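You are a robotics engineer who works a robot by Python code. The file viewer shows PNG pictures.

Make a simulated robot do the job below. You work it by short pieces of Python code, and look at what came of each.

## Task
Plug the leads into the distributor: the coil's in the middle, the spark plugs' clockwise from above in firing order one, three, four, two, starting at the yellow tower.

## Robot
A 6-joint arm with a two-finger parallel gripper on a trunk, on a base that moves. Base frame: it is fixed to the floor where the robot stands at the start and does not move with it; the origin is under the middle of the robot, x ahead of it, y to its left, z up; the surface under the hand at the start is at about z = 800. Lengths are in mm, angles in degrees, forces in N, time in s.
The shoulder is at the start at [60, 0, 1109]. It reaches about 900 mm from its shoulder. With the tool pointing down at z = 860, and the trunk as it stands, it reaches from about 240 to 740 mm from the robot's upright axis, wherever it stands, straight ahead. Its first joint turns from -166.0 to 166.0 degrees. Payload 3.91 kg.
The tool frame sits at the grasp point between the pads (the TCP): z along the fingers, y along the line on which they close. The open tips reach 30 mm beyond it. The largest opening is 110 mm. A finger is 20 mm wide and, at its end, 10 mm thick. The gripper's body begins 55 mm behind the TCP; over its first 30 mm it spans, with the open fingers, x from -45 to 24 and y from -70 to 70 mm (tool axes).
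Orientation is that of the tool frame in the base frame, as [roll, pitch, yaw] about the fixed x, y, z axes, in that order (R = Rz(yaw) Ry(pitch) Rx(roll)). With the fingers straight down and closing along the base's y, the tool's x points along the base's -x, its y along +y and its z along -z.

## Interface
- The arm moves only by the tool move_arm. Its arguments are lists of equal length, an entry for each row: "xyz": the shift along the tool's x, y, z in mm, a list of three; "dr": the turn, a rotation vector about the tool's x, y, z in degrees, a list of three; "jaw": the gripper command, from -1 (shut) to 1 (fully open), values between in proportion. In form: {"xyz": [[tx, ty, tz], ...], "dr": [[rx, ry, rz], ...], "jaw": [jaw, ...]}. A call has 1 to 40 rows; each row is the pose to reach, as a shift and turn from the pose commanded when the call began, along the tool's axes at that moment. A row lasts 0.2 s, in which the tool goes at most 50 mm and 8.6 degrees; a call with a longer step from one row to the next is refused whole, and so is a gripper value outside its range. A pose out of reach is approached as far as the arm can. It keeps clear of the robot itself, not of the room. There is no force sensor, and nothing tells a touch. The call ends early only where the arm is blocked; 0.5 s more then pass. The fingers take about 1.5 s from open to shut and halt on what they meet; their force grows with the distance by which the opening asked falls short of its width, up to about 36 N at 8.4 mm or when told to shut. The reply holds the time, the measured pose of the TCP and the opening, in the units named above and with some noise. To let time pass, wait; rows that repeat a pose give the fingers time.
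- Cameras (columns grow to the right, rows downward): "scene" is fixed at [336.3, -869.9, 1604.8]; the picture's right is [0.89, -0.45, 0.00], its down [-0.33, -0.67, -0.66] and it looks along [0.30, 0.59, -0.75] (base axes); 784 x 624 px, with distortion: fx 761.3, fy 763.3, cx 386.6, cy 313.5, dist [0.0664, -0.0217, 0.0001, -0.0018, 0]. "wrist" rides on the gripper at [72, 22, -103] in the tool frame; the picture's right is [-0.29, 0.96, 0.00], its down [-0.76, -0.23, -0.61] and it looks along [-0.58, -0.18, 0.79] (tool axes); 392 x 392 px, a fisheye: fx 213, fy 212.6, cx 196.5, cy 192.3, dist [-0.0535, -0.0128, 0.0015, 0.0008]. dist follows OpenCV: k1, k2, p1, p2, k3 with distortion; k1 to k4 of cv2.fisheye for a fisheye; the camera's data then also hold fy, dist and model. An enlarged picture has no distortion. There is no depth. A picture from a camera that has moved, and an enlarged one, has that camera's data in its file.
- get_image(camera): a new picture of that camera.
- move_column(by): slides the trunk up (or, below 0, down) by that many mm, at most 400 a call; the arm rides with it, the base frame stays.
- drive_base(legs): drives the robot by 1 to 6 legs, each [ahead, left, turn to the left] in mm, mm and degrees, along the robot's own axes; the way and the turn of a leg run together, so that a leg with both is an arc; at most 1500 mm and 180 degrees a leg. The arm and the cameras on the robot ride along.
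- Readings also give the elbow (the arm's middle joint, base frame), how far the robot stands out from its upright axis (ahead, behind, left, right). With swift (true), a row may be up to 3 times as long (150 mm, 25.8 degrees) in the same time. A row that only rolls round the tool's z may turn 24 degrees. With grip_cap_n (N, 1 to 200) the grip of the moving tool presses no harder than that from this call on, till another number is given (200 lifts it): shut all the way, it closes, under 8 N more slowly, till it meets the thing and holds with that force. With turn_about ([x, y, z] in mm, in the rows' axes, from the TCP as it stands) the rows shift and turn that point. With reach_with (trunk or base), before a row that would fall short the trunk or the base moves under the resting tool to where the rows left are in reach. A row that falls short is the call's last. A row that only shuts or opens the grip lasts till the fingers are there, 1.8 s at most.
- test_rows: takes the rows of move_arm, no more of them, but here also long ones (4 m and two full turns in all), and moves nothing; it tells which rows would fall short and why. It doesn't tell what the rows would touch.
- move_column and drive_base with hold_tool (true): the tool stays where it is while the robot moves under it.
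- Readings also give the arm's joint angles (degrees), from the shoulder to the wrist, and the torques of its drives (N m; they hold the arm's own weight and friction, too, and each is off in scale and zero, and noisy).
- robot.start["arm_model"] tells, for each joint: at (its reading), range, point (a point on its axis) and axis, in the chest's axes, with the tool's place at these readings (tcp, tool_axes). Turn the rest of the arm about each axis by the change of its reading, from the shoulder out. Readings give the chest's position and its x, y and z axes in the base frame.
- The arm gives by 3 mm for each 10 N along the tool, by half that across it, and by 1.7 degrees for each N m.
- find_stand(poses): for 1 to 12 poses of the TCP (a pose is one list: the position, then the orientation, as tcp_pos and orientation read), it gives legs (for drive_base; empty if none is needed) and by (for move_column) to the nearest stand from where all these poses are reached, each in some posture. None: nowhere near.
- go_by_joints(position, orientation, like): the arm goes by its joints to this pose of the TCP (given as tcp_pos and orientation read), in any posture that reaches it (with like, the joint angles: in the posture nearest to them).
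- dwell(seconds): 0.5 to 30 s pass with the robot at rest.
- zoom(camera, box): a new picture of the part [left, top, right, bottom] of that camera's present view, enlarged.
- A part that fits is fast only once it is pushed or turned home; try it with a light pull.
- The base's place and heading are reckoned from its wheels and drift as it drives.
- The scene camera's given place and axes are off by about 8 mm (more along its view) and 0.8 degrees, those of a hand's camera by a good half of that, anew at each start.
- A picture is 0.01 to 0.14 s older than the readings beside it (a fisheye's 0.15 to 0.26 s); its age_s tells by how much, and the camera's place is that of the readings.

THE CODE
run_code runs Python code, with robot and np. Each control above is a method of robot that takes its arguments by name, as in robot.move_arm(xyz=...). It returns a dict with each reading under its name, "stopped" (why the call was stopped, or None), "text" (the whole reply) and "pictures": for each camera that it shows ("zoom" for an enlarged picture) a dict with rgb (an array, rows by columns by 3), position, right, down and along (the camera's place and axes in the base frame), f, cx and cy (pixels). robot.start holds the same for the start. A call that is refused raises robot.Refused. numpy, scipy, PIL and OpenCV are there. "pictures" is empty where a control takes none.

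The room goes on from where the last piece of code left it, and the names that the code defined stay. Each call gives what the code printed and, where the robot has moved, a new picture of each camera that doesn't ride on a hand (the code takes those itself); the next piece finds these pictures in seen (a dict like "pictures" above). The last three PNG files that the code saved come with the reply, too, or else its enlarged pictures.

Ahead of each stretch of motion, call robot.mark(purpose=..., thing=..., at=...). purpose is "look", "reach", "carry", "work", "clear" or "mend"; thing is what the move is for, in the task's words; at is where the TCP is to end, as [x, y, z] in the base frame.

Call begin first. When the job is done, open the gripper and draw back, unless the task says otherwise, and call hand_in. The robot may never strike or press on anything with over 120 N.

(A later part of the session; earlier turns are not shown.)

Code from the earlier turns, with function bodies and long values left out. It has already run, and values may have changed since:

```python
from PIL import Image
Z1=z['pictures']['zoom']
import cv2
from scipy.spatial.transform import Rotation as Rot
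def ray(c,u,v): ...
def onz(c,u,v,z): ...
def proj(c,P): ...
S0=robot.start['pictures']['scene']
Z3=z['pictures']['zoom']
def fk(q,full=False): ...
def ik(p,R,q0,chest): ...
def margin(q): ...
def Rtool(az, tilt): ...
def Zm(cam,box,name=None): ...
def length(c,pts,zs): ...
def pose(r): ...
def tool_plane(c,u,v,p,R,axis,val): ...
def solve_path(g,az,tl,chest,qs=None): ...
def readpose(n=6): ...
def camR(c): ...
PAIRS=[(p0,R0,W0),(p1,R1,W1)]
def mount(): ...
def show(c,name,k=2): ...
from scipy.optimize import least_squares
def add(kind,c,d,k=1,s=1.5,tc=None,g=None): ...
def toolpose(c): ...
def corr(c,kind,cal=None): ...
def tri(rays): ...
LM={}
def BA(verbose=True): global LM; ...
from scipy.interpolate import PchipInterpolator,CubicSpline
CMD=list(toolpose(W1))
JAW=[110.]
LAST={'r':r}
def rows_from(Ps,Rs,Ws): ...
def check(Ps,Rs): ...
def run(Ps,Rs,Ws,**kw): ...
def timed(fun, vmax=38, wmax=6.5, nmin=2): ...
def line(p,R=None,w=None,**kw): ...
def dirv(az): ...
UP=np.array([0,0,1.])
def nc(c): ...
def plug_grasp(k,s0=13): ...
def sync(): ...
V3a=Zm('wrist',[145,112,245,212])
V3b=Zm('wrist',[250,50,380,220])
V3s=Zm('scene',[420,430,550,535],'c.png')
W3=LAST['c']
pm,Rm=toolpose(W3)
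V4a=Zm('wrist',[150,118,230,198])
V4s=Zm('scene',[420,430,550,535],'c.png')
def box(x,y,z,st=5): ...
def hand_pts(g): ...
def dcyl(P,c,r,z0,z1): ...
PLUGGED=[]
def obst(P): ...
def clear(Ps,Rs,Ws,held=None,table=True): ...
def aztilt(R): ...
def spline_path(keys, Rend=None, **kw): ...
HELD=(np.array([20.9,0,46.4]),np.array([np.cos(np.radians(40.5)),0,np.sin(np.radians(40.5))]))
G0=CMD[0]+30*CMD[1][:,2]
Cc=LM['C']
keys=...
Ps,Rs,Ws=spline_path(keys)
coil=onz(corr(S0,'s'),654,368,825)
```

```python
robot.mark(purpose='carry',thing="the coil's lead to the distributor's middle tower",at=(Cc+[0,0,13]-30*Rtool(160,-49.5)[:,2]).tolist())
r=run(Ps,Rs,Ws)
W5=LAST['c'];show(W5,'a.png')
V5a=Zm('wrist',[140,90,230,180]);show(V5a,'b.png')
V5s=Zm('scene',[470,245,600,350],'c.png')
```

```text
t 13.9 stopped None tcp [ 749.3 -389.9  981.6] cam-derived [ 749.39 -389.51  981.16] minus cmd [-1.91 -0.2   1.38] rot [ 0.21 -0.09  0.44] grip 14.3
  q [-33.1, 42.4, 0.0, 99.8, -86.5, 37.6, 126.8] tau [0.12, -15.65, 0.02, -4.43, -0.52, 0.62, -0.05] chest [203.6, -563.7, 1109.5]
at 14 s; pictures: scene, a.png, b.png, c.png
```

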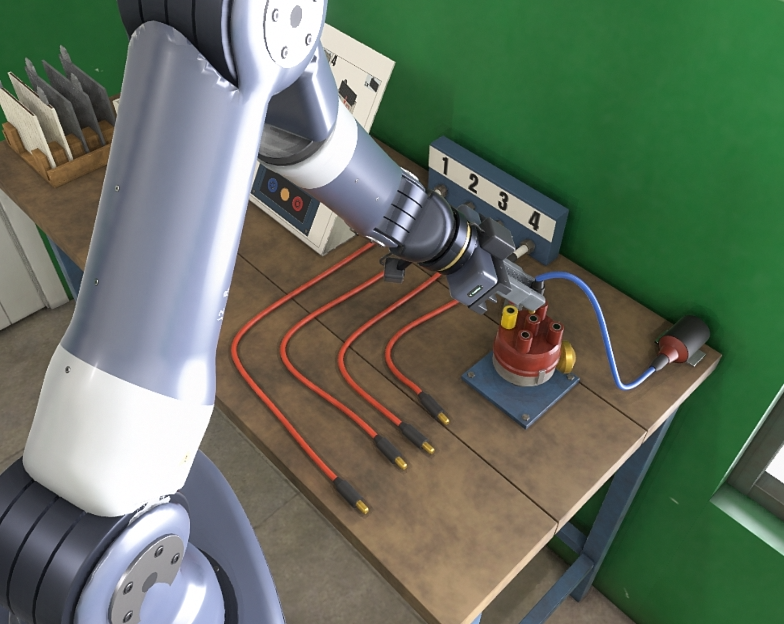

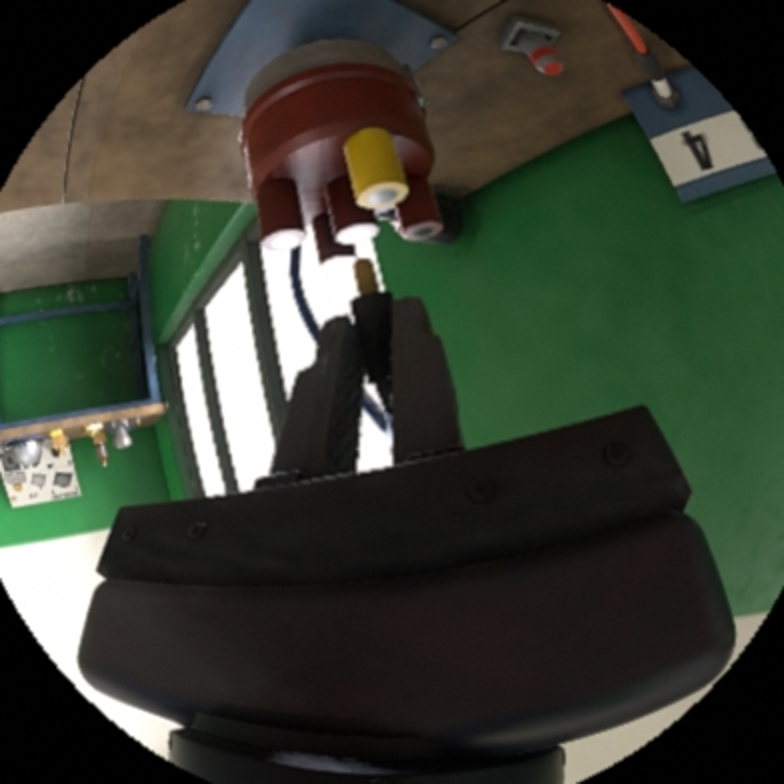

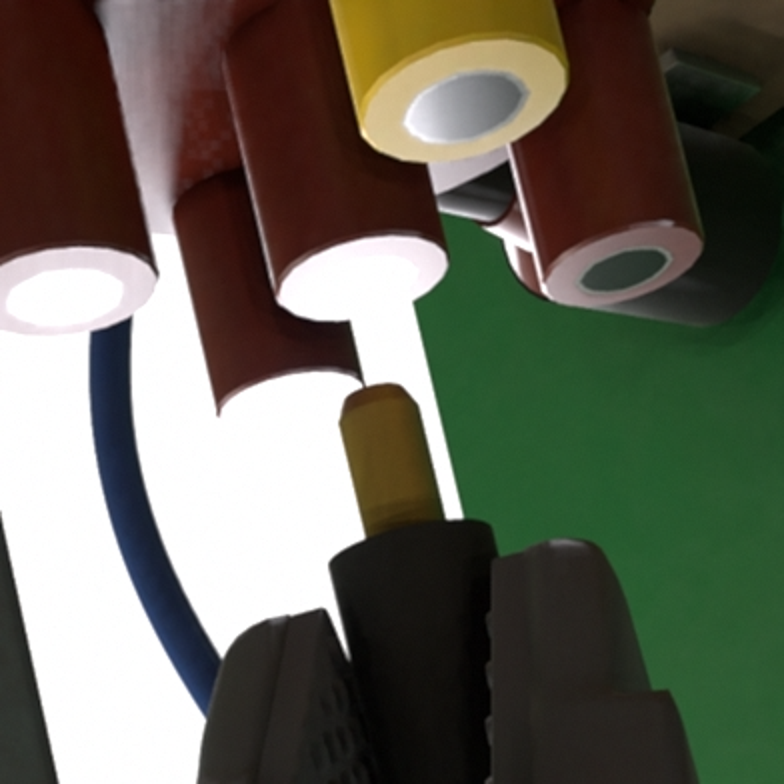

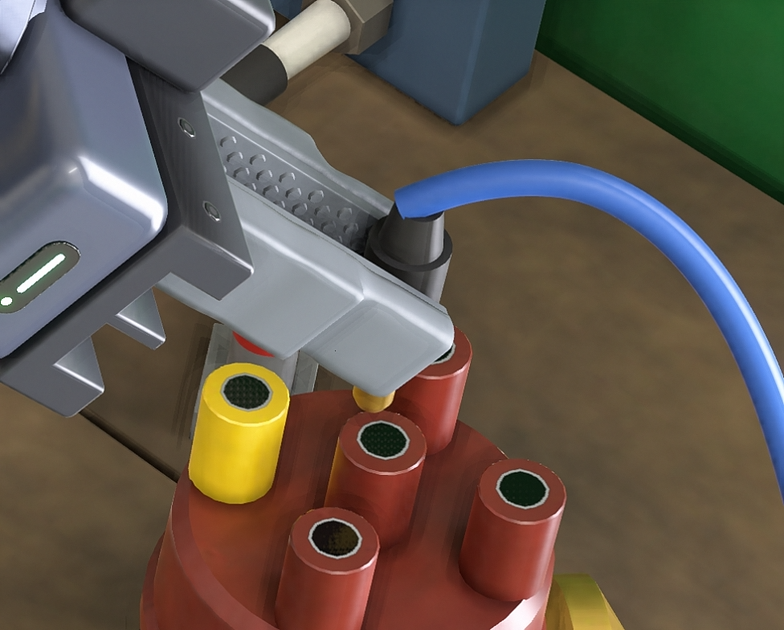

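```python
from scipy.ndimage import map_coordinates,gaussian_filter
def basis(a):
    a=a/np.linalg.norm(a);u=np.cross(a,[0.3,0.5,0.81]);u/=np.linalg.norm(u);return a,u,np.cross(a,u)
def circle(c,a,r,n=72):
    a,u,v=basis(np.array(a,float));t=np.linspace(0,2*np.pi,n,endpoint=False)
    return c+r*(np.outer(np.cos(t),u)+np.outer(np.sin(t),v))
DIM=dict(rt=2.6,sc=2.0,rp=4.0,Lp=14.0,rb=8.0,Lb=32.0)
def plug_outline(tip,ax,cam,D=None):
    # ax points from the boot to the tip; returns list of (points, tangents) on the visible outline
    D=D or DIM;o=np.array(cam['position']);ax=ax/np.linalg.norm(ax)
    v=tip-o;v=v-ax*(v@ax);dist=np.linalg.norm(v);v/=dist;u=np.cross(ax,v)
    P=[];T=[];tag=[]
    def side(r,s0,s1,n,t):
        k=r/dist
        for sg in(1,-1):
            for s in np.linspace(s0,s1,n):
                P.append(tip-ax*s+r*(sg*u*np.sqrt(1-k*k)-v*k));T.append(ax);tag.append(t)
    def arc(r,s,a0,a1,n,t):
        for a in np.radians(np.linspace(a0,a1,n)):
            P.append(tip-ax*s+r*(u*np.sin(a)-v*np.cos(a)));T.append(u*np.cos(a)+v*np.sin(a));tag.append(t)
    front=(o-tip)@ax>0
    side(D['rp'],D['sc']+1,D['Lp']-(1 if front else 3),8,'pin');side(D['rb'],D['Lp']+1,D['Lp']+D['Lb']-1,14,'boot')
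    arc(D['rt'],0,*((120,240) if front else(-60,60)),7,'tip')
    arc(D['rb'],D['Lp'],-75,75,13,'sh')
    arc(D['rb'],D['Lp']+D['Lb'],*((-70,70) if front else(110,250)),9,'top')
    return np.array(P),np.array(T),np.array(tag)
def hidden(P,cam,p,R,g):
    o=R.T@(np.array(cam['position'])-p);Q=(P-p)@R;h=np.zeros(len(P),bool)
    bx=[((-45,27),(-72,72),(-135,-53))]
    for s in(1,-1):
        for x,t,z in[(11,11,(3,31)),(13,17,(-25,4)),(15,17,(-55,-25))]:
            bx.append(((-x,x),tuple(sorted((s*(g/2-0.3),s*(g/2+t)))),z))
    for b in bx:
        b=np.array(b,float);d=Q-o;t0=(b[:,0]-o)/d;t1=(b[:,1]-o)/d
        a=np.minimum(t0,t1).max(1);c=np.maximum(t0,t1).min(1);h|=(a<c)&(a<1.2)&(c>0.3)
    return h
def edges(cam,P,T,rng):
    if '_L' not in cam: cam['_L']=gaussian_filter(np.sqrt(cam['rgb'].astype(float)+4),(0.8,0.8,0))
    L=cam['_L'];uv=proj(cam,P);t=proj(cam,P+0.2*T)-uv;t/=np.linalg.norm(t,axis=1)[:,None];n=np.stack([-t[:,1],t[:,0]],1)
    ks=np.arange(-rng,rng+.01,0.25);E=np.zeros_like(uv);ok=np.zeros(len(uv),bool);H,W_=L.shape[:2]
    for i in range(len(uv)):
        if not(rng<uv[i,0]<W_-rng-1 and rng<uv[i,1]<H-rng-1):continue
        pr=0
        for dt in(-1,0,1):
            q=uv[i]+np.outer(ks,n[i])+dt*t[i];pr=pr+np.stack([map_coordinates(L[:,:,k],[q[:,1],q[:,0]],order=1) for k in range(3)],1)
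        pr=pr**2;gq=np.linalg.norm(np.gradient(pr,axis=0),axis=1)/np.sqrt(pr.sum(1).mean());j=int(np.argmax(gq*(1-0.3*(ks/rng)**2)))
        E[i]=uv[i]+ks[j]*n[i];ok[i]=gq[j]>0.12 and 0<j<len(ks)-1
    return E,n,ok
def overlay(cam,sets,name,k=None):
    k=k or (2 if cam['rgb'].shape[1]<500 else 1)
    im=cv2.resize((255*(cam['rgb']/255.)**0.75).astype(np.uint8),None,fx=k,fy=k,interpolation=cv2.INTER_CUBIC).copy()
    for P,col in sets:
        for u,v in (proj(cam,P) if np.shape(P)[1]==3 else P):
            if abs(u)<5000 and abs(v)<5000: cv2.circle(im,(int(round(((u+.5)*k-.5)*4)),int(round(((v+.5)*k-.5)*4))),6,col,-1,cv2.LINE_AA,2)
    Image.fromarray(im).save(name)
V5b=Zm('wrist',[85,5,240,70]);show(V5b,'c.png')
p5,R5=toolpose(W5)
for c,k,n in((V5a,'w','a.png'),(V5s,'s','b.png')):
    cc=corr(c,k);P,T,tag=plug_outline(p5+R5@HELD[0],R5@HELD[1],cc)
    overlay(cc,[(P,(0,255,0))]+[(circle(LM[t],UP,rr,24),(0,200,255)) for t in('C','Y','T2','T3','T4') for rr in(4.6,8.6)],n)
```

```text
at 14 s; pictures: c.png, a.png, b.png
```

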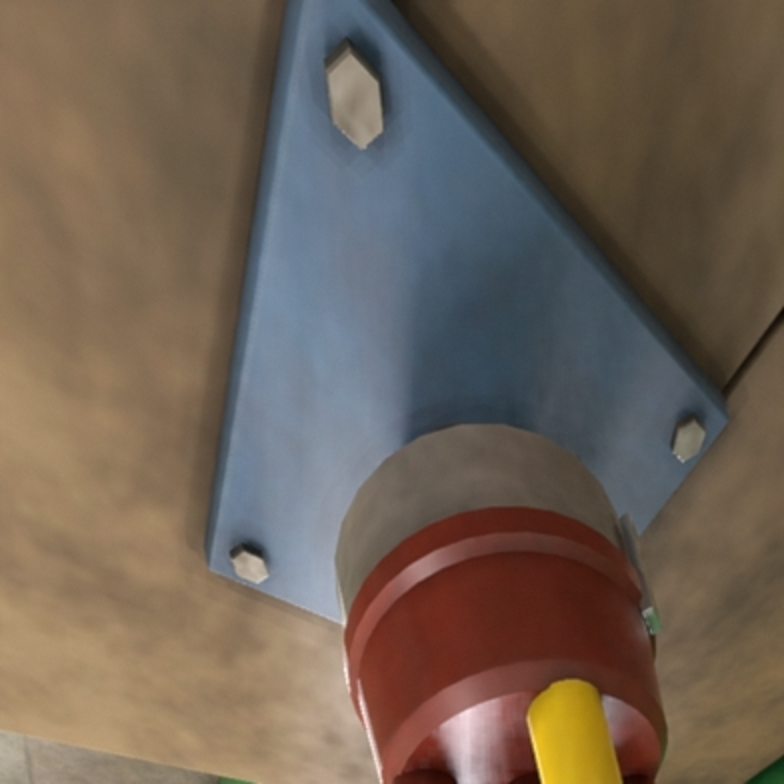

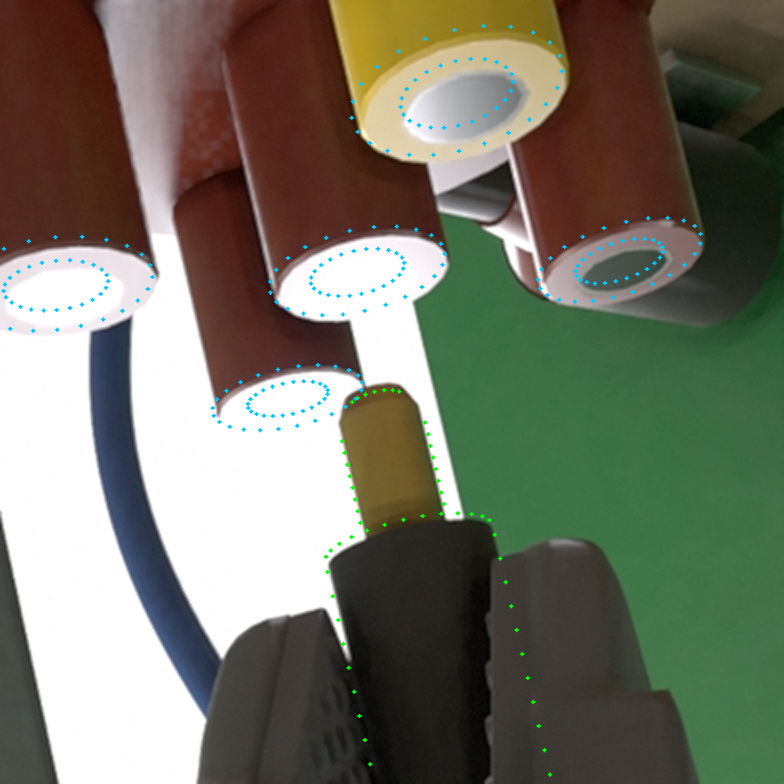

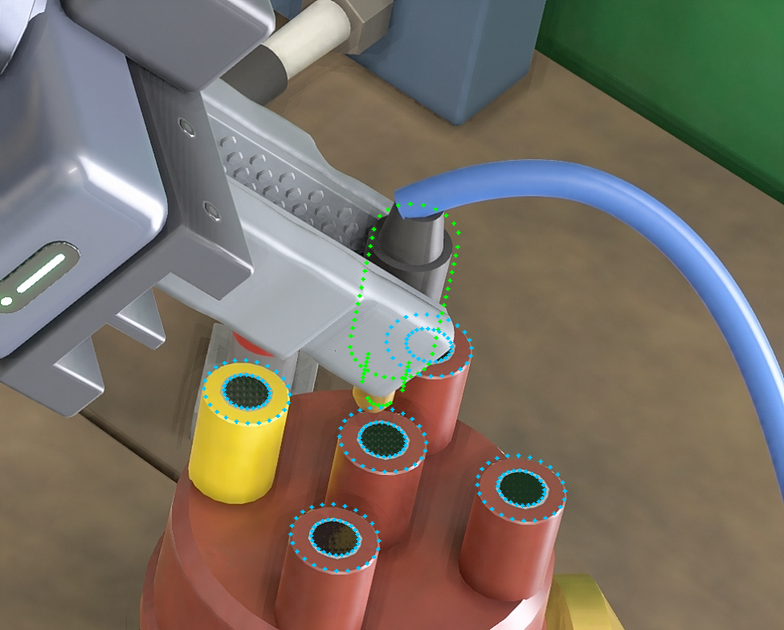

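```python
add('w',V5a,dict(Y=(466,105),C=(362,279),T2=(625,269),T4=(65,295)),k=2,s=0.8)
add('w',V5a,{'F+-':(326,607),'F++':(493,560)},k=2,s=1,g=15.7)
add('w',V5b,dict(B1=(355,103),B2=(250,566),B4=(688,442)),k=2,s=1.5)
BA()
def fit_held(views,tip0,ax0,p,R,g=14.5,free_dim=False,rngs=(10,6,4,3),verbose=True,sig=(1.5,3.)):
    # views: list of (cam,kind); the plug's pose in the tool frame
    cams=[corr(c,k) for c,k in views];a0=np.degrees(np.arctan2(ax0[2],ax0[0]))
    keys=['Lp','rb','rp','Lb','rt'] if free_dim else []
    x0=np.r_[tip0,a0,0,[DIM[k] for k in keys]];x=x0.copy()
    def unpack(x):
        D=dict(DIM);D.update(zip(keys,x[5:]));a=np.radians(x[3]);b=np.radians(x[4])
        return x[:3],np.array([np.cos(a)*np.cos(b),np.sin(b),np.sin(a)*np.cos(b)]),D
    for rng in rngs:
        tip,ax,D=unpack(x);data=[]
        for c in cams:
            P,T,tag=plug_outline(p+R@tip,R@ax,c,D);E,n,ok=edges(c,P,T,rng);ok&=~hidden(P,c,p,R,g);data.append((E,n,ok))
        def res(x):
            tip,ax,D=unpack(x);out=[]
            for c,(E,n,ok) in zip(cams,data):
                P,T,tag=plug_outline(p+R@tip,R@ax,c,D);out.append((((proj(c,P)-E)*n).sum(1))[ok]/1.0)
            mid=tip-33*ax
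            out.append([mid[1]/0.3,x[4]/1.0,(x[3]-a0)/sig[1],(x[0]-x0[0])/sig[0],(x[2]-x0[2])/sig[0]]);out.append((x[5:]-x0[5:])/1.)
            return np.concatenate(out)
        s=least_squares(res,x,loss='cauchy',f_scale=1.2);x=s.x
    tip,ax,D=unpack(x)
    if verbose:print('held',x,'sd',np.sqrt(np.diag(np.linalg.pinv(s.jac.T@s.jac))),'n',[d[2].sum() for d in data],'rms',np.median(np.abs(s.fun)))
    return tip,ax,D,cams,data
p5,R5=toolpose(W5)
tip,ax,D,cams,data=fit_held([(V5a,'w'),(V5s,'s')],*HELD,p5,R5,free_dim=True)
for cc,(E,n,ok),nm in zip(cams,data,('a.png','b.png')):
    P,T,tag=plug_outline(p5+R5@tip,R5@ax,cc,D)
    overlay(cc,[(E[ok],(255,0,0)),(P,(0,255,0))]+[(circle(LM[t],UP,rr,24),(0,200,255)) for t in('C','Y','T2','T3','T4') for rr in(4.6,8.3)],nm)
print('tip world',p5+R5@tip,'axis',R5@ax*100,'C',LM['C'])
c4=corr(V4a,'w');p4,R4=toolpose(V4a)
fit_held([(V4a,'w'),(V4s,'s')],*HELD,p4,R4,free_dim=True);
```

```text
{'w': array([ 4.53, -2.37,  0.64, -0.54, -0.08,  0.08]), 's': array([ 1.9 , -5.62,  4.8 ,  0.36,  0.14, -0.71]), 'fw': np.float64(9.63483084120665), 'fz': np.float64(29.54799005138329)} 
sd [0.15 0.23 0.28 0.04 0.04 0.11 2.63 2.33 0.83 0.15 0.18 0.07 0.09 0.28]
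B1 [ 716.28 -368.    810.49] [0.58 0.36 0.66]
B2 [ 744.07 -455.54  810.5 ] [0.56 0.38 0.65]
B3 [ 831.5  -427.79  810.48] [0.86 0.56 0.68]
B4 [ 803.74 -340.19  810.48] [0.89 0.47 0.69]
C [ 773.63 -397.28  922.13] [0.41 0.22 0.3 ]
T2 [ 796.51 -379.54  922.27] [0.5  0.24 0.3 ]
T3 [ 791.25 -419.98  922.31] [0.42 0.29 0.31]
T4 [ 750.82 -414.9   922.3 ] [0.33 0.22 0.29]
Y [ 756.07 -374.4   922.26] [0.42 0.2  0.29]
ea [ 495.01 -431.27  808.  ] [0.51 0.55 0.56]
eb [ 562.28 -398.75  808.29] [0.48 0.56 0.63]
ebl [ 645.05 -527.16  809.86] [0.37 0.26 0.59]
ec [ 597.97 -395.75  808.66] [0.5  0.57 0.68]
ed [ 642.34 -364.09  808.73] [0.6  0.64 0.77]
pa [ 510.86 -484.46  808.43] [0.49 0.53 0.42]
pb [ 575.77 -452.5   808.34] [0.47 0.5  0.53]
pbl [ 593.3  -547.4   808.94] [0.28 0.23 0.41]
pc [ 615.64 -448.3   808.51] [0.36 0.4  0.54]
pd [ 652.42 -418.69  808.59] [0.47 0.48 0.58]
  big s ebl [ 336.4 -869.9 1604.8] [-3.32  0.92]
  big w ebl [ 637.7 -505.4  955.2] [0.69 7.18]
held [21.03 -0.13 45.71 39.75 -0.32 14.71  7.86  3.9  32.1   3.41] sd [0.17 0.08 0.2  0.43 0.32 0.18 0.15 0.05 0.36 0.21] n [np.int64(37), np.int64(13)] rms 0.1678896664872847
tip world [ 769.3  -396.53  935.49] axis [ -1.27   0.28 -99.99] C [ 773.63 -397.28  922.13]
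held [21.12 -0.03 45.56 39.23 -0.62 14.52  7.78  3.99 29.88  3.25] sd [0.18 0.08 0.27 0.87 0.37 0.28 0.08 0.05 0.24 0.46] n [np.int64(42), np.int64(45)] rms 0.6662588068898678
at 14 s; pictures: a.png, b.png
```

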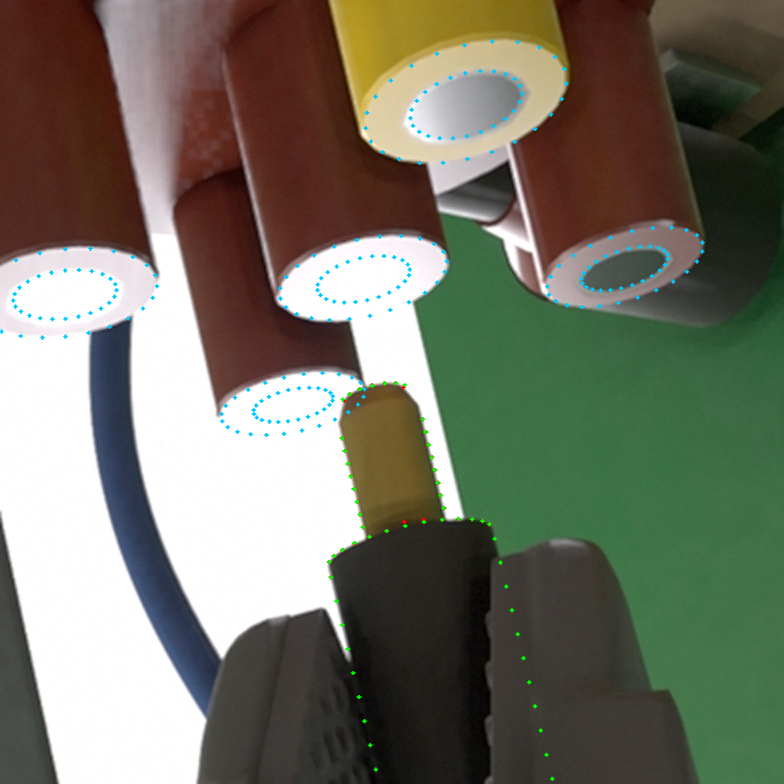

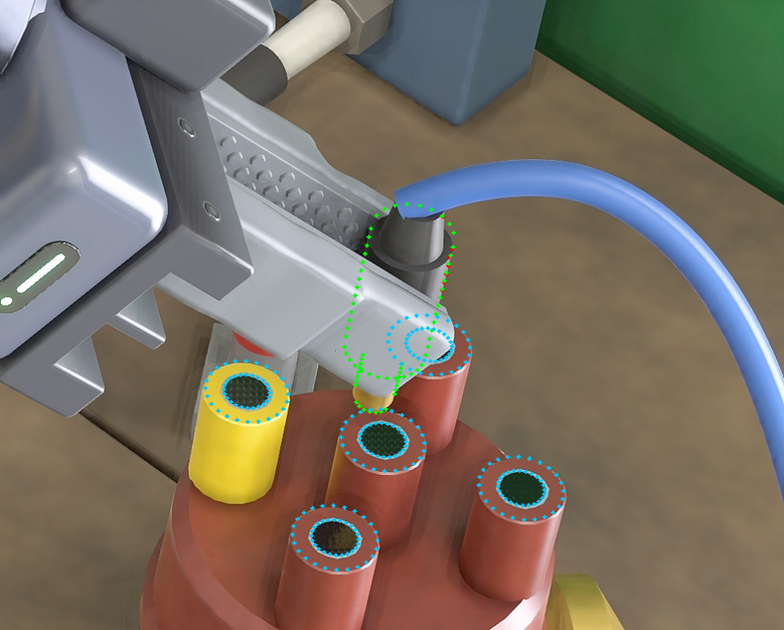

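```python
DIM.update(Lp=14.7,rb=7.8,rp=3.95,Lb=30.,rt=3.0)
HELD=(np.array([21.05,-0.1,45.65]),np.array([np.cos(np.radians(39.6)),0,np.sin(np.radians(39.6))]))
def upright(R,ax):
    a=R@ax;v=np.cross(a,-UP);return Rot.from_rotvec(v/max(np.linalg.norm(v),1e-9)*np.arcsin(np.linalg.norm(v))).as_matrix()@R
def state(sock):
    p,R=toolpose(LAST['c']);t=p+R@HELD[0];print('tip - socket',t-LM[sock],'axis',100*R@HELD[1]);return t
def views(tag,sbox=[470,245,600,350],wbox=[140,90,230,180]):
    a=Zm('wrist',wbox);s=Zm('scene',sbox);p,R=toolpose(a)
    for c,k,nm in((a,'w','a.png'),(s,'s','b.png')):
        cc=corr(c,k);P,T,tg=plug_outline(p+R@HELD[0],R@HELD[1],cc)
        overlay(cc,[(P[~hidden(P,cc,p,R,14.5)],(0,255,0))]+[(circle(LM[tag],UP,rr,16),(0,200,255)) for rr in(8.3,)],nm)
    return a,s
sync()
Rn=upright(CMD[1],HELD[1]);pn=LM['C']+2.5*UP-Rn@HELD[0]
Ps,Rs,Ws=line(pn,Rn,vmax=8);r=run(Ps,Rs,Ws);state('C')
V6a,V6s=views('C')
```

```text
t 15.6 stopped None tcp [ 751.7 -391.3  968.9] cam-derived [ 752.58 -390.58  969.4 ] minus cmd [-0.58 -0.67 -0.54] rot [-0.08  0.   -0.26] grip 14.3
  q [-32.9, 44.6, 0.0, 99.4, -89.9, 38.1, 130.4] tau [0.22, -16.01, 0.03, -4.5, -0.45, 0.6, -0.09] chest [203.7, -563.6, 1109.5]
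tip - socket [-0.62 -0.83  1.97] axis [  -0.     -0.14 -100.  ]
at 16 s; pictures: scene, a.png, b.png
```

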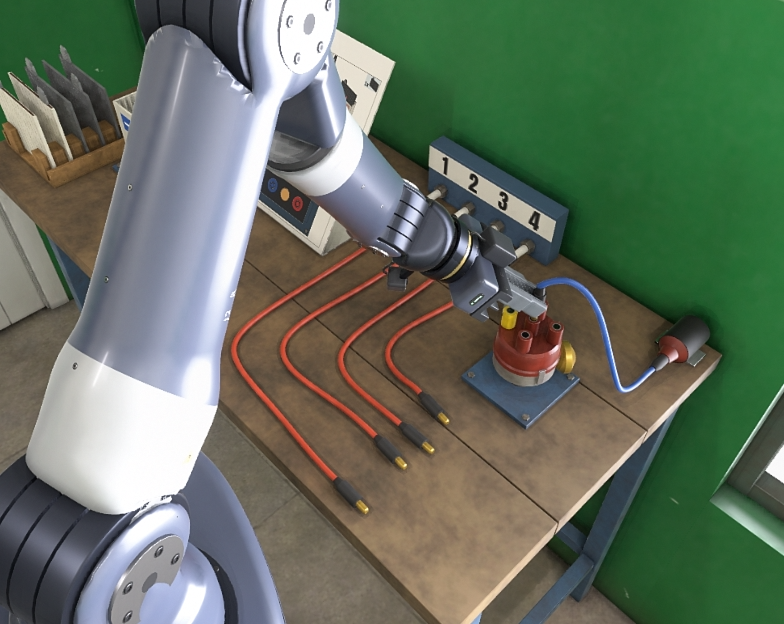

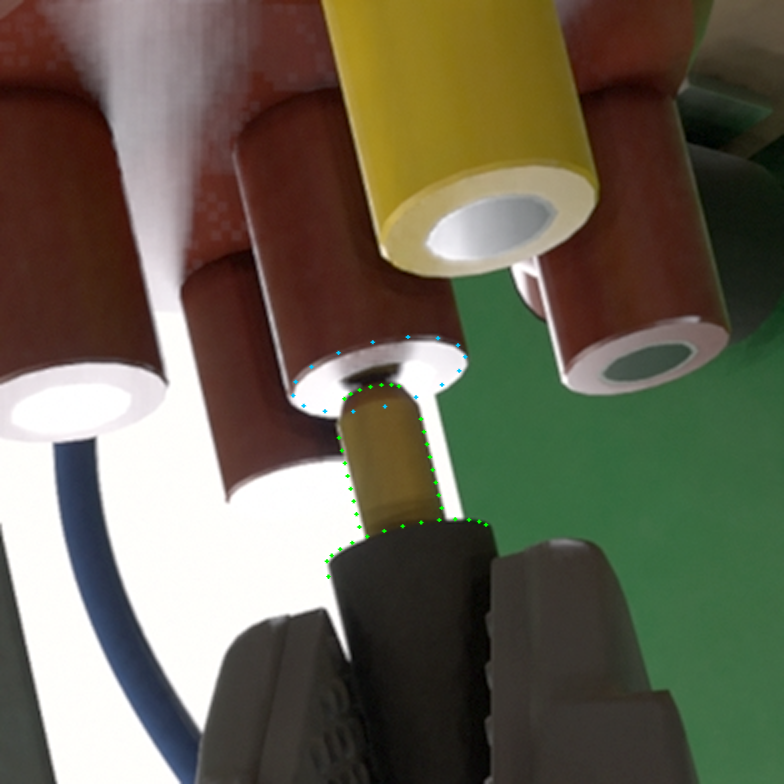

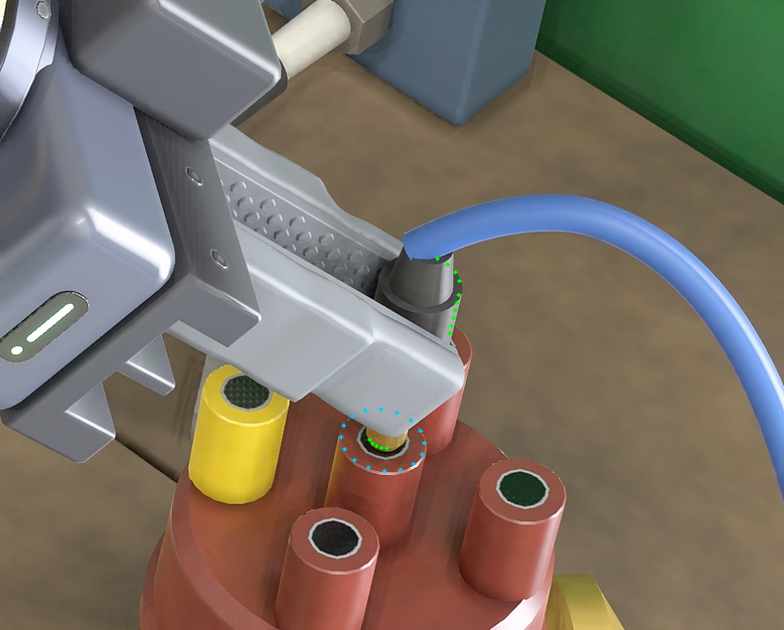

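```python
def push_rows(corr_xy,depths,free):
    p,R=CMD;fw=R[:,2].copy();fw[2]=0;fw/=np.linalg.norm(fw)
    Ps=[p+np.r_[corr_xy,0]-UP*d+fw*0.35*max(0,d-free) for d in depths]
    return Ps,[R]*len(Ps),[0]*len(Ps)
robot.mark(purpose='work',thing="push the coil's plug home in the middle tower",at=(CMD[0]-17*UP).tolist())
free=2.0+14.7
Ps,Rs,Ws=push_rows([0.4,0.8],[1,4,8,12,15.5,18,free+3],free)
r=run(Ps,Rs,Ws);state('C')
V7a,V7s=views('C')
```

```text
t 17.3 stopped None tcp [ 752.9 -390.2  952.5] cam-derived [ 752.73 -390.24  953.84] minus cmd [-1.82 -0.78  3.59] rot [-0.26 -0.42 -0.37] grip 14.3
  q [-33.2, 47.2, 0.0, 98.9, -92.6, 38.8, 134.0] tau [-0.29, -12.4, 0.04, -3.62, -0.07, -0.79, -0.07] chest [204.1, -564.2, 1108.7]
tip - socket [ -0.15  -0.67 -13.42] axis [   0.73   -0.46 -100.  ]
at 17 s; pictures: scene, a.png, b.png
```

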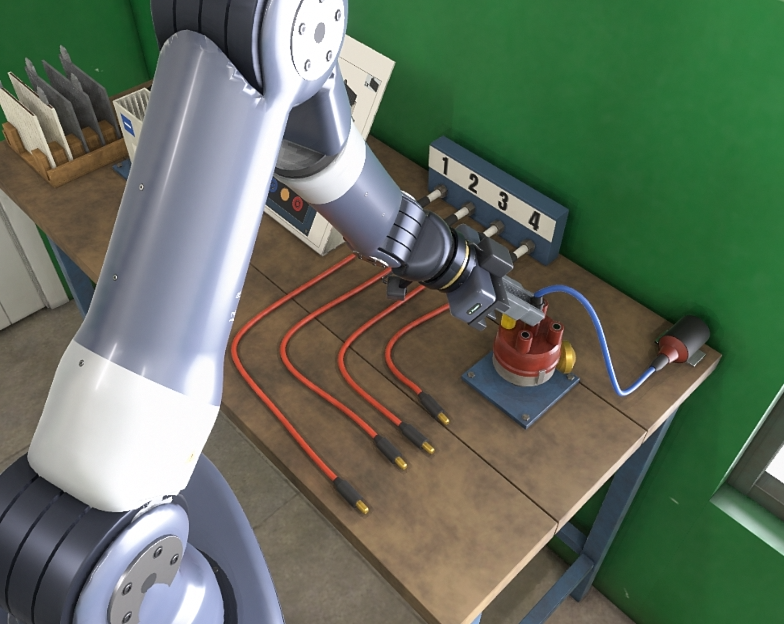

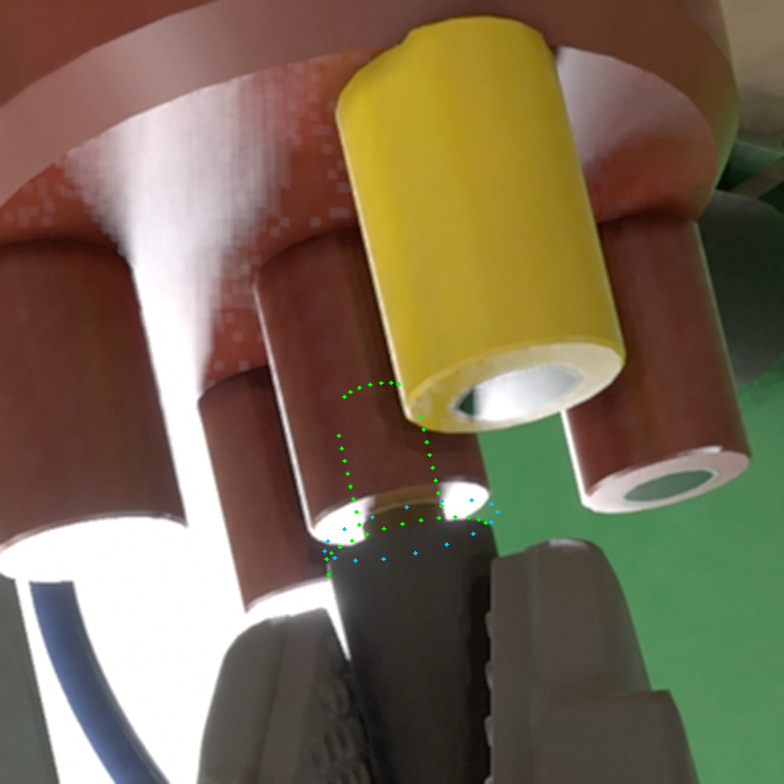

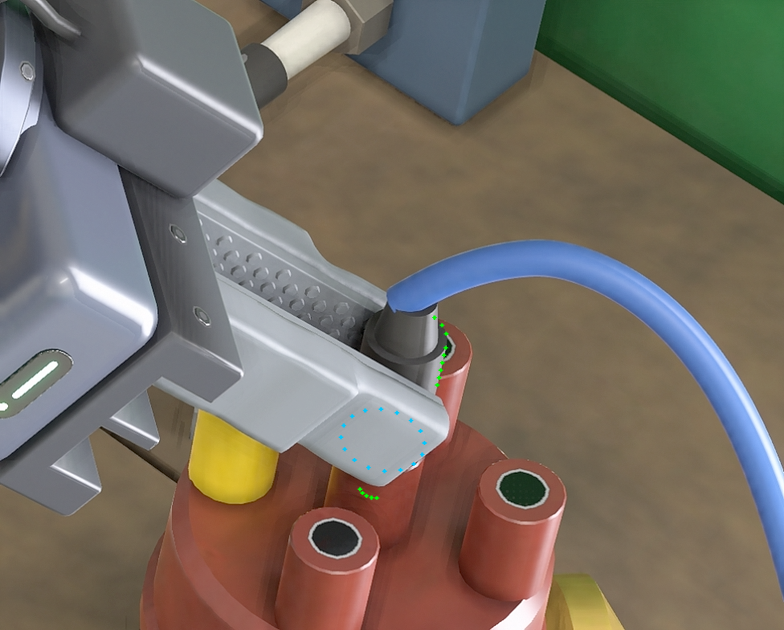

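```python
LAST['c']=robot.get_image(camera='wrist')['pictures']['wrist'];state('C')
V7a,V7s=views('C',wbox=[155,115,220,180]);print(V7a['age_s'])
```

```text
tip - socket [ -0.15  -0.67 -13.42] axis [   0.73   -0.46 -100.  ]
0.233
at 17 s; pictures: a.png, b.png
```

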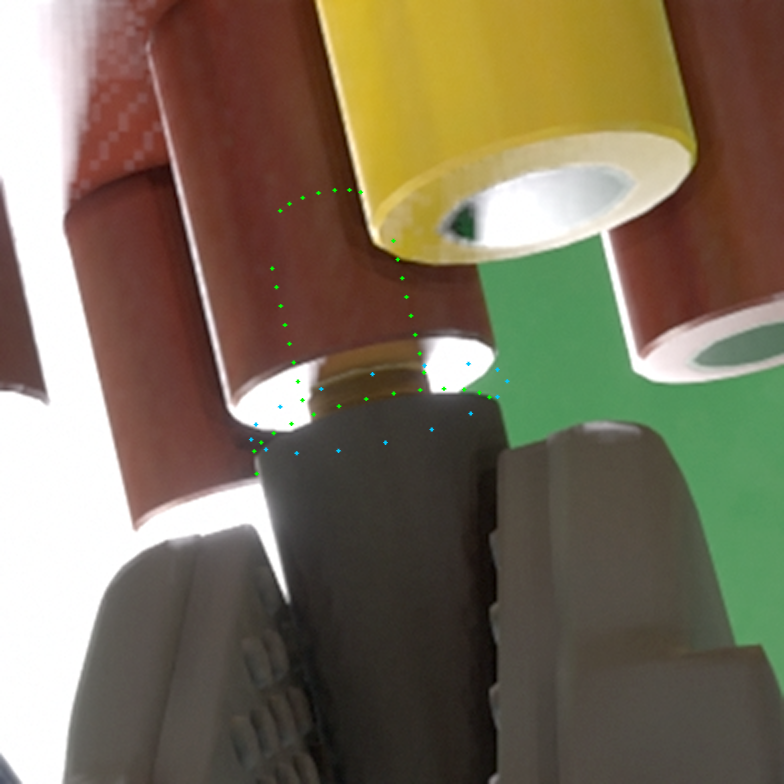

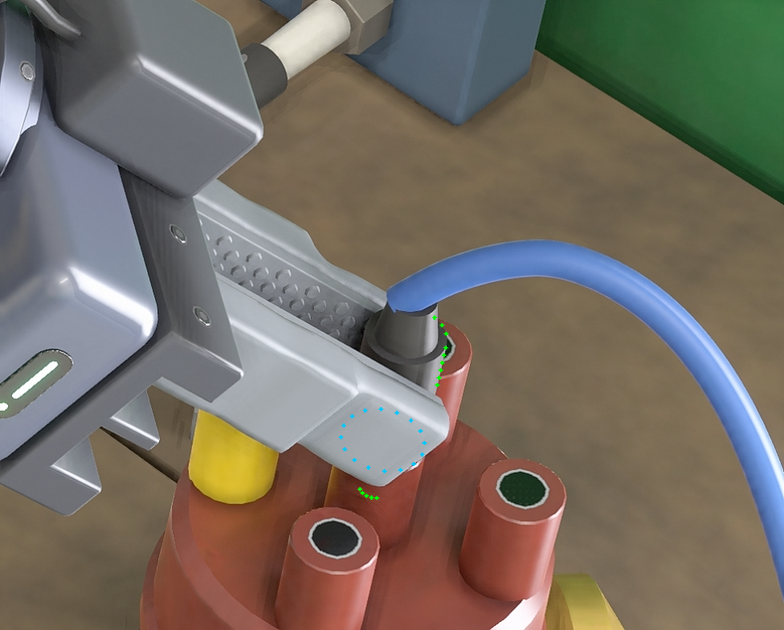

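```python
Ps,Rs,Ws=push_rows([0,0],[2,3.5,4],0)
r=run(Ps,Rs,Ws);state('C')
V8a,V8s=views('C',wbox=[155,115,220,180])
```

```text
t 18.1 stopped None tcp [ 752.5 -390.2  953.6] cam-derived [ 753.18 -389.25  952.2 ] minus cmd [-2.69  0.68  5.95] rot [-0.22 -0.55 -0.27] grip 14.3
  q [-33.1, 47.5, 0.0, 98.8, -93.1, 38.7, 134.5] tau [0.65, -7.33, -0.34, -2.08, 0.17, -1.42, 0.0] chest [201.2, -564.4, 1109.0]
tip - socket [  0.42   0.39 -15.03] axis [  0.96  -0.38 -99.99]
at 18 s; pictures: scene, a.png, b.png
```

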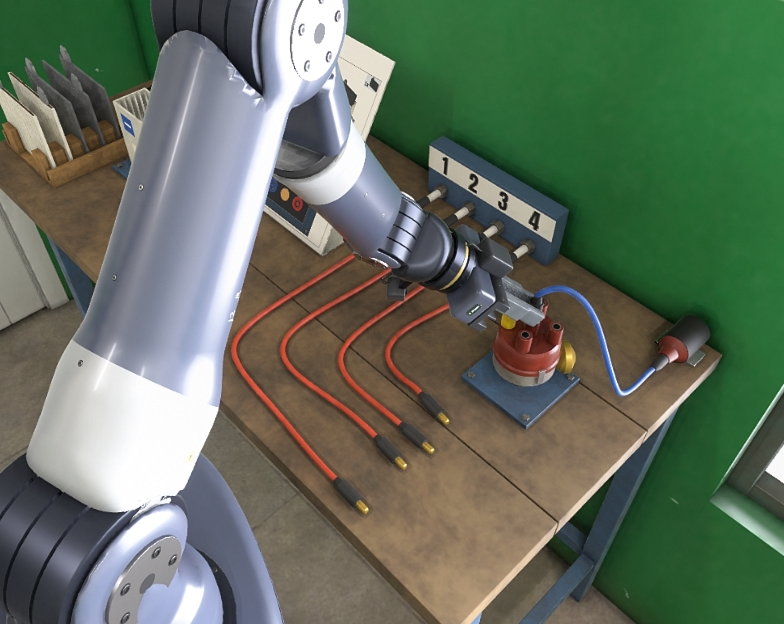

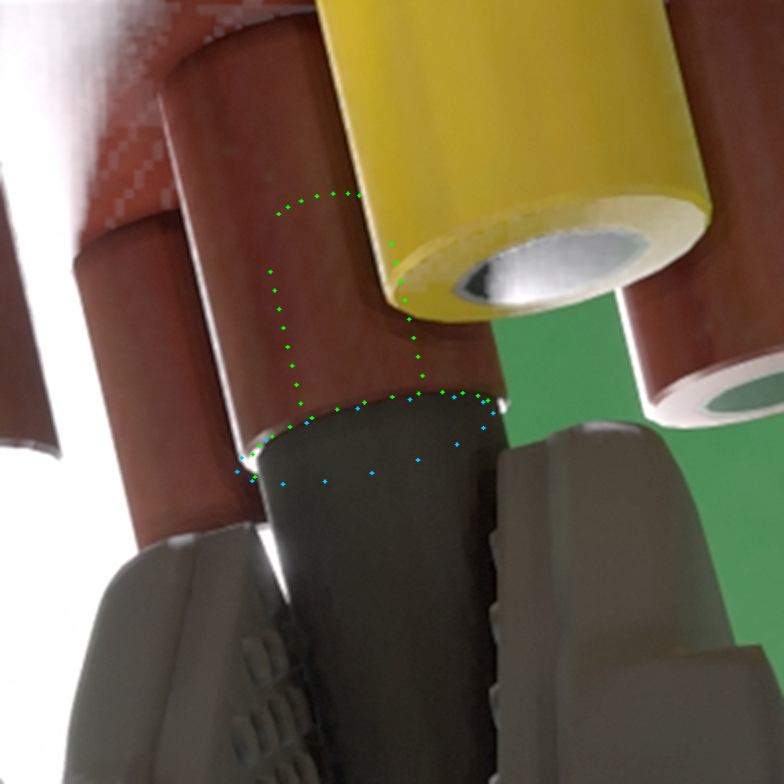

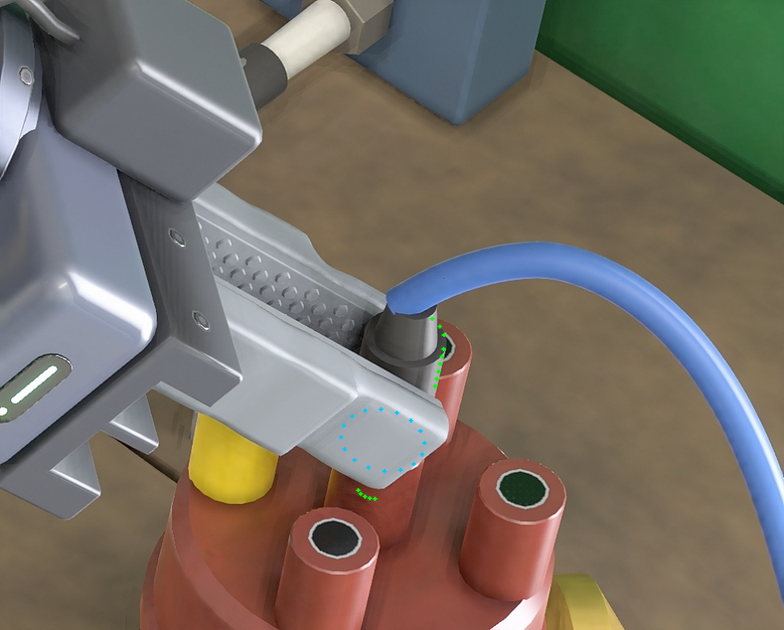

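```python
def pull_rows(back,up):
    p,R=CMD;fw=R[:,2].copy();fw[2]=0;fw/=np.linalg.norm(fw)
    ds=np.array([0.45,0.85,0.98,1.0])*(back+up)
    Ps=[p+UP*d-fw*0.35*d for d in ds];return Ps,[R]*len(Ps),[0]*len(Ps)
robot.mark(purpose='work',thing="try the coil's plug with a light pull",at=toolpose(LAST['c'])[0].tolist())
r=run(*pull_rows(6.3,2.5));state('C')
V9a,V9s=views('C',wbox=[155,115,220,180])
```

```text
t 19.1 stopped None tcp [ 752.9 -390.3  953.9] cam-derived [ 752.53 -390.77  954.51] minus cmd [-0.44 -1.88 -0.54] rot [-0.16  0.12 -0.25] grip 14.3
  q [-33.0, 46.9, 0.0, 99.0, -92.0, 38.2, 133.3] tau [-2.05, -18.9, -0.22, -6.26, -1.01, 0.89, -0.02] chest [205.0, -563.7, 1108.8]
tip - socket [ -0.76  -1.08 -12.96] axis [  -0.2    -0.28 -100.  ]
at 19 s; pictures: scene, a.png, b.png
```

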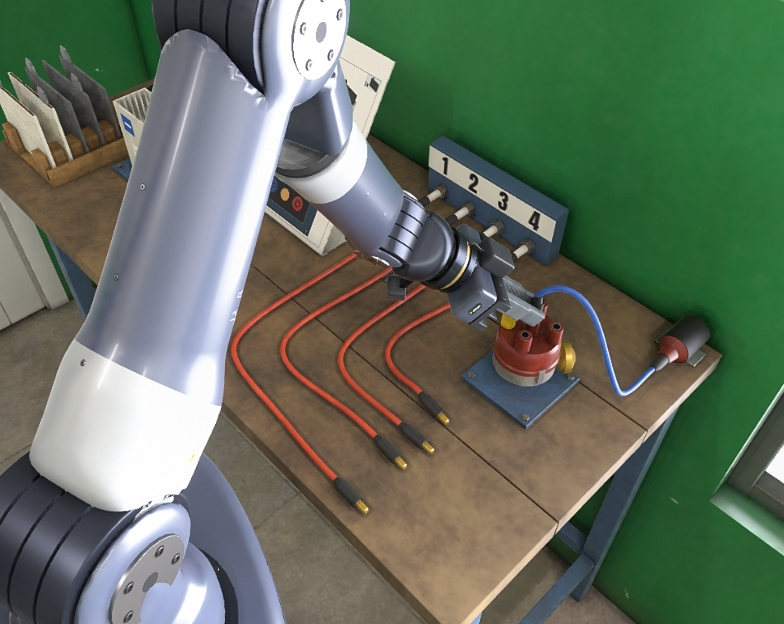

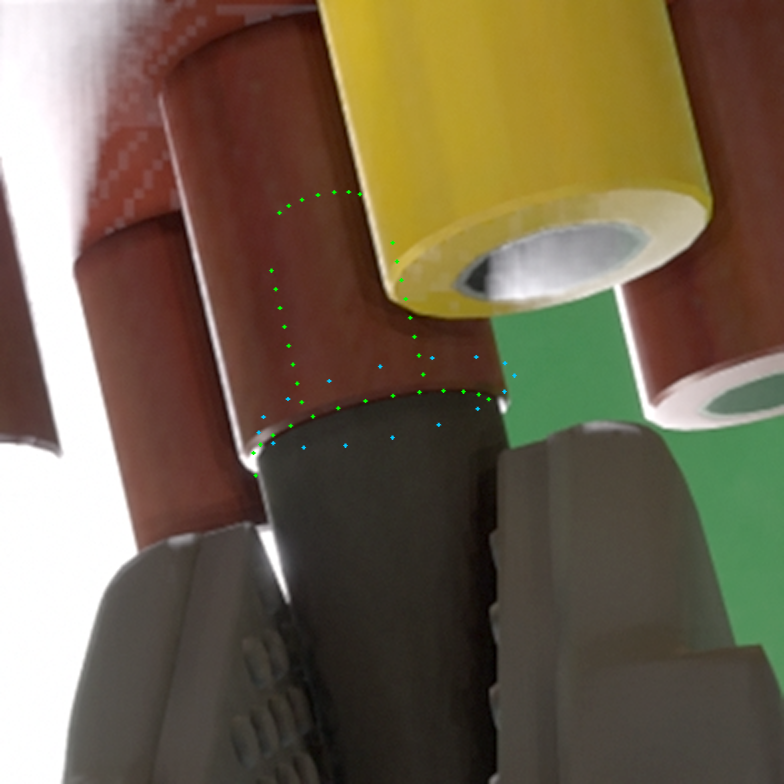

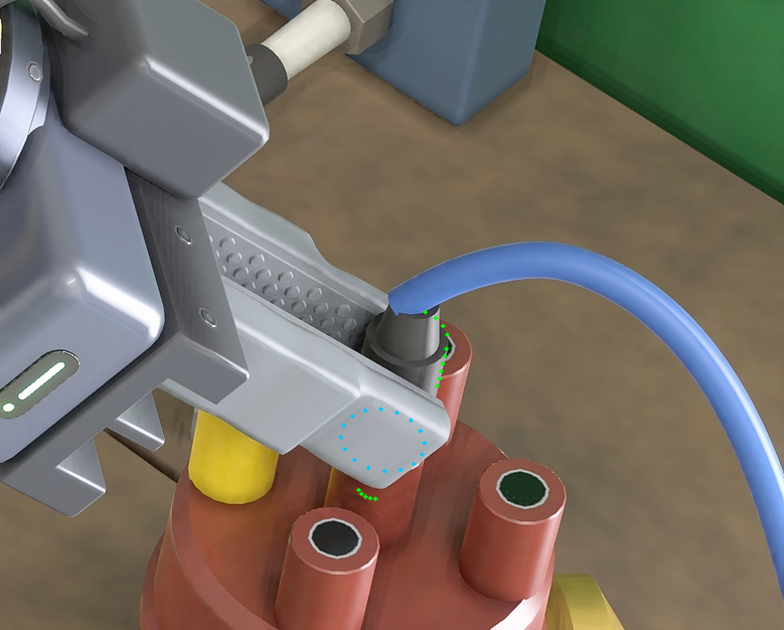

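```python
PLUGGED.append('C')
Z1c=corr(Z1,'s');W5c=corr(W5,'w')
part=tri([ray(Z1c,336,95),ray(W5c,550/2,66/2)]);print('loose part top',part)
Z3c=corr(Z3,'s');print('spark boots',[onz(Z3c,u,v,828) for u,v in((86,310),(184,376),(284,443),(393,514))])
def meas():
    p,R=pose(LAST['r']);p2,R2=toolpose(LAST['c'])
    return (p+p2)/2,Rot.from_matrix(np.array([R,R2])).mean().as_matrix()
def sync(g=0.6):
    p,R=meas();CMD[0]=CMD[0]+g*(p-CMD[0]);CMD[1]=Rot.from_rotvec(g*Rot.from_matrix(R@CMD[1].T).as_rotvec()).as_matrix()@CMD[1]
print(np.array([R.T@(c['position']-p) for p,R,c in PAIRS]))
Ga,aza,_=plug_grasp('a',13-0.0);Ga[2]=808.2;Ra=Rtool(aza,40);print(Ga,aza)
# release: ease the pull while opening
p,R=CMD;fw=R[:,2].copy();fw[2]=0;fw/=np.linalg.norm(fw)
rel=p-2.0*UP+0.7*fw
save=(CMD[0].copy(),CMD[1].copy(),JAW[0]);CMD[0]=rel;JAW[0]=30
G0=rel+30*R[:,2]
keys=[(0.14,G0-32*R[:,2]+3*UP,160,-49,30),(0.5,np.array([620,-400,965.]),220,-5,30),(0.82,Ga-55*Ra[:,2]+28*UP,278,35,30),(1,Ga-10*Ra[:,2]+4*UP,aza,40,30)]
Ps,Rs,Ws=spline_path(keys,wmax=7.5);check(Ps,Rs);clear(Ps,Rs,Ws)
CMD[0],CMD[1],JAW[0]=save
```

```text
loose part top [ 829.11 -291.77  836.95]
spark boots [array([789.73, -58.68, 828.  ]), array([ 807.95, -116.05,  828.  ]), array([ 825.77, -171.61,  828.  ]), array([ 844.88, -228.2 ,  828.  ])]
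[[  71.04   22.7  -103.14]
 [  71.76   22.67 -102.94]
 [  72.18   22.14 -102.86]
 [  72.44   22.25 -102.37]
 [  72.73   22.15 -102.21]
 [  72.3    22.76 -102.54]
 [  71.24   23.89 -102.43]
 [  71.01   22.9  -103.56]
 [  72.65   23.76 -101.66]
 [  71.64   22.31 -103.13]]
[ 503.15 -458.58  808.2 ] 286.5866946505391
rows 25 ik err 0.0 margin 39 max dq 28 min|J6| 17 end q [-52.34  56.32   0.   112.67 -44.9   47.22 -11.99]
clearance fingers/body/plug
[[  5.  16.  33.  46.  56.  61.  67.  73.  80.  87.  95. 105. 114. 123. 132. 142. 139. 129. 119. 106.  92.  74.  44.  22.  13.]
 [ 68.  91. 106. 113. 118. 122. 124. 126. 126. 124. 121. 118. 117. 116. 118. 124. 134. 143. 152. 162. 147. 123.  89.  65.  56.]]
at 19 s; pictures: none, as the robot has not moved
```

```python
CMD[0]=rel;JAW[0]=30
keys=[(0.14,G0-32*R[:,2]+3*UP,160,-48,30),(0.45,np.array([640,-395,965.]),195,-6,30),(0.82,Ga-55*Ra[:,2]+28*UP,275,35,30),(1,Ga-10*Ra[:,2]+4*UP,aza,40,30)]
Ps,Rs,Ws=spline_path(keys,wmax=7.8);check(Ps,Rs);clear(Ps,Rs,Ws)
CMD[0],CMD[1],JAW[0]=save
robot.mark(purpose='clear',thing="the coil's plug",at=rel.tolist())
r=run([rel,rel],[R,R],[0,30])
assert r['grip_width']>25
robot.mark(purpose='reach',thing="spark plug 1's lead",at=(Ga-30*Ra[:,2]).tolist())
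r=run(Ps,Rs,Ws)
V10a=Zm('wrist',[145,100,245,200]);V10s=Zm('scene',[290,430,420,535]);show(V10a,'a.png');Image.fromarray(V10s['rgb']).save('b.png')
```

```text
rows 24 ik err 0.0 margin 39 max dq 22 min|J6| 25 end q [-52.34  56.32   0.   112.67 -44.9   47.22 -11.99]
clearance fingers/body/plug
[[  5.  17.  34.  48.  59.  67.  75.  85.  95. 106. 115. 123. 131. 141. 136. 128. 119. 110. 100.  87.  71.  45.  22.  13.]
 [ 68.  91. 106. 112. 116. 119. 121. 122. 122. 122. 118. 115. 113. 116. 122. 131. 137. 145. 157. 141. 120.  90.  65.  56.]]
t 19.9 stopped None tcp [ 753.7 -390.9  953.7] cam-derived [ 754.37 -390.25  953.98] minus cmd [ 0.75 -1.11  0.93] rot [-0.21  0.16 -0.15] grip 30.2
  q [-33.0, 47.0, 0.0, 98.7, -91.6, 38.2, 132.7] tau [0.38, -15.13, -0.02, -3.94, -0.42, 0.67, 0.0] chest [204.5, -563.6, 1109.0]
t 25.1 stopped None tcp [ 495.2 -435.2  842.6] cam-derived [ 497.17 -434.53  841.92] minus cmd [ 1.36 -0.59 -0.93] rot [ 0.07  0.24 -0.41] grip 30.2
  q [-51.8, 56.4, 0.0, 112.6, -44.7, 47.1, -12.4] tau [0.08, -14.37, -0.02, 0.08, -0.08, 0.66, -0.07] chest [203.8, -563.6, 1109.9]
at 25 s; pictures: scene, a.png, b.png
```

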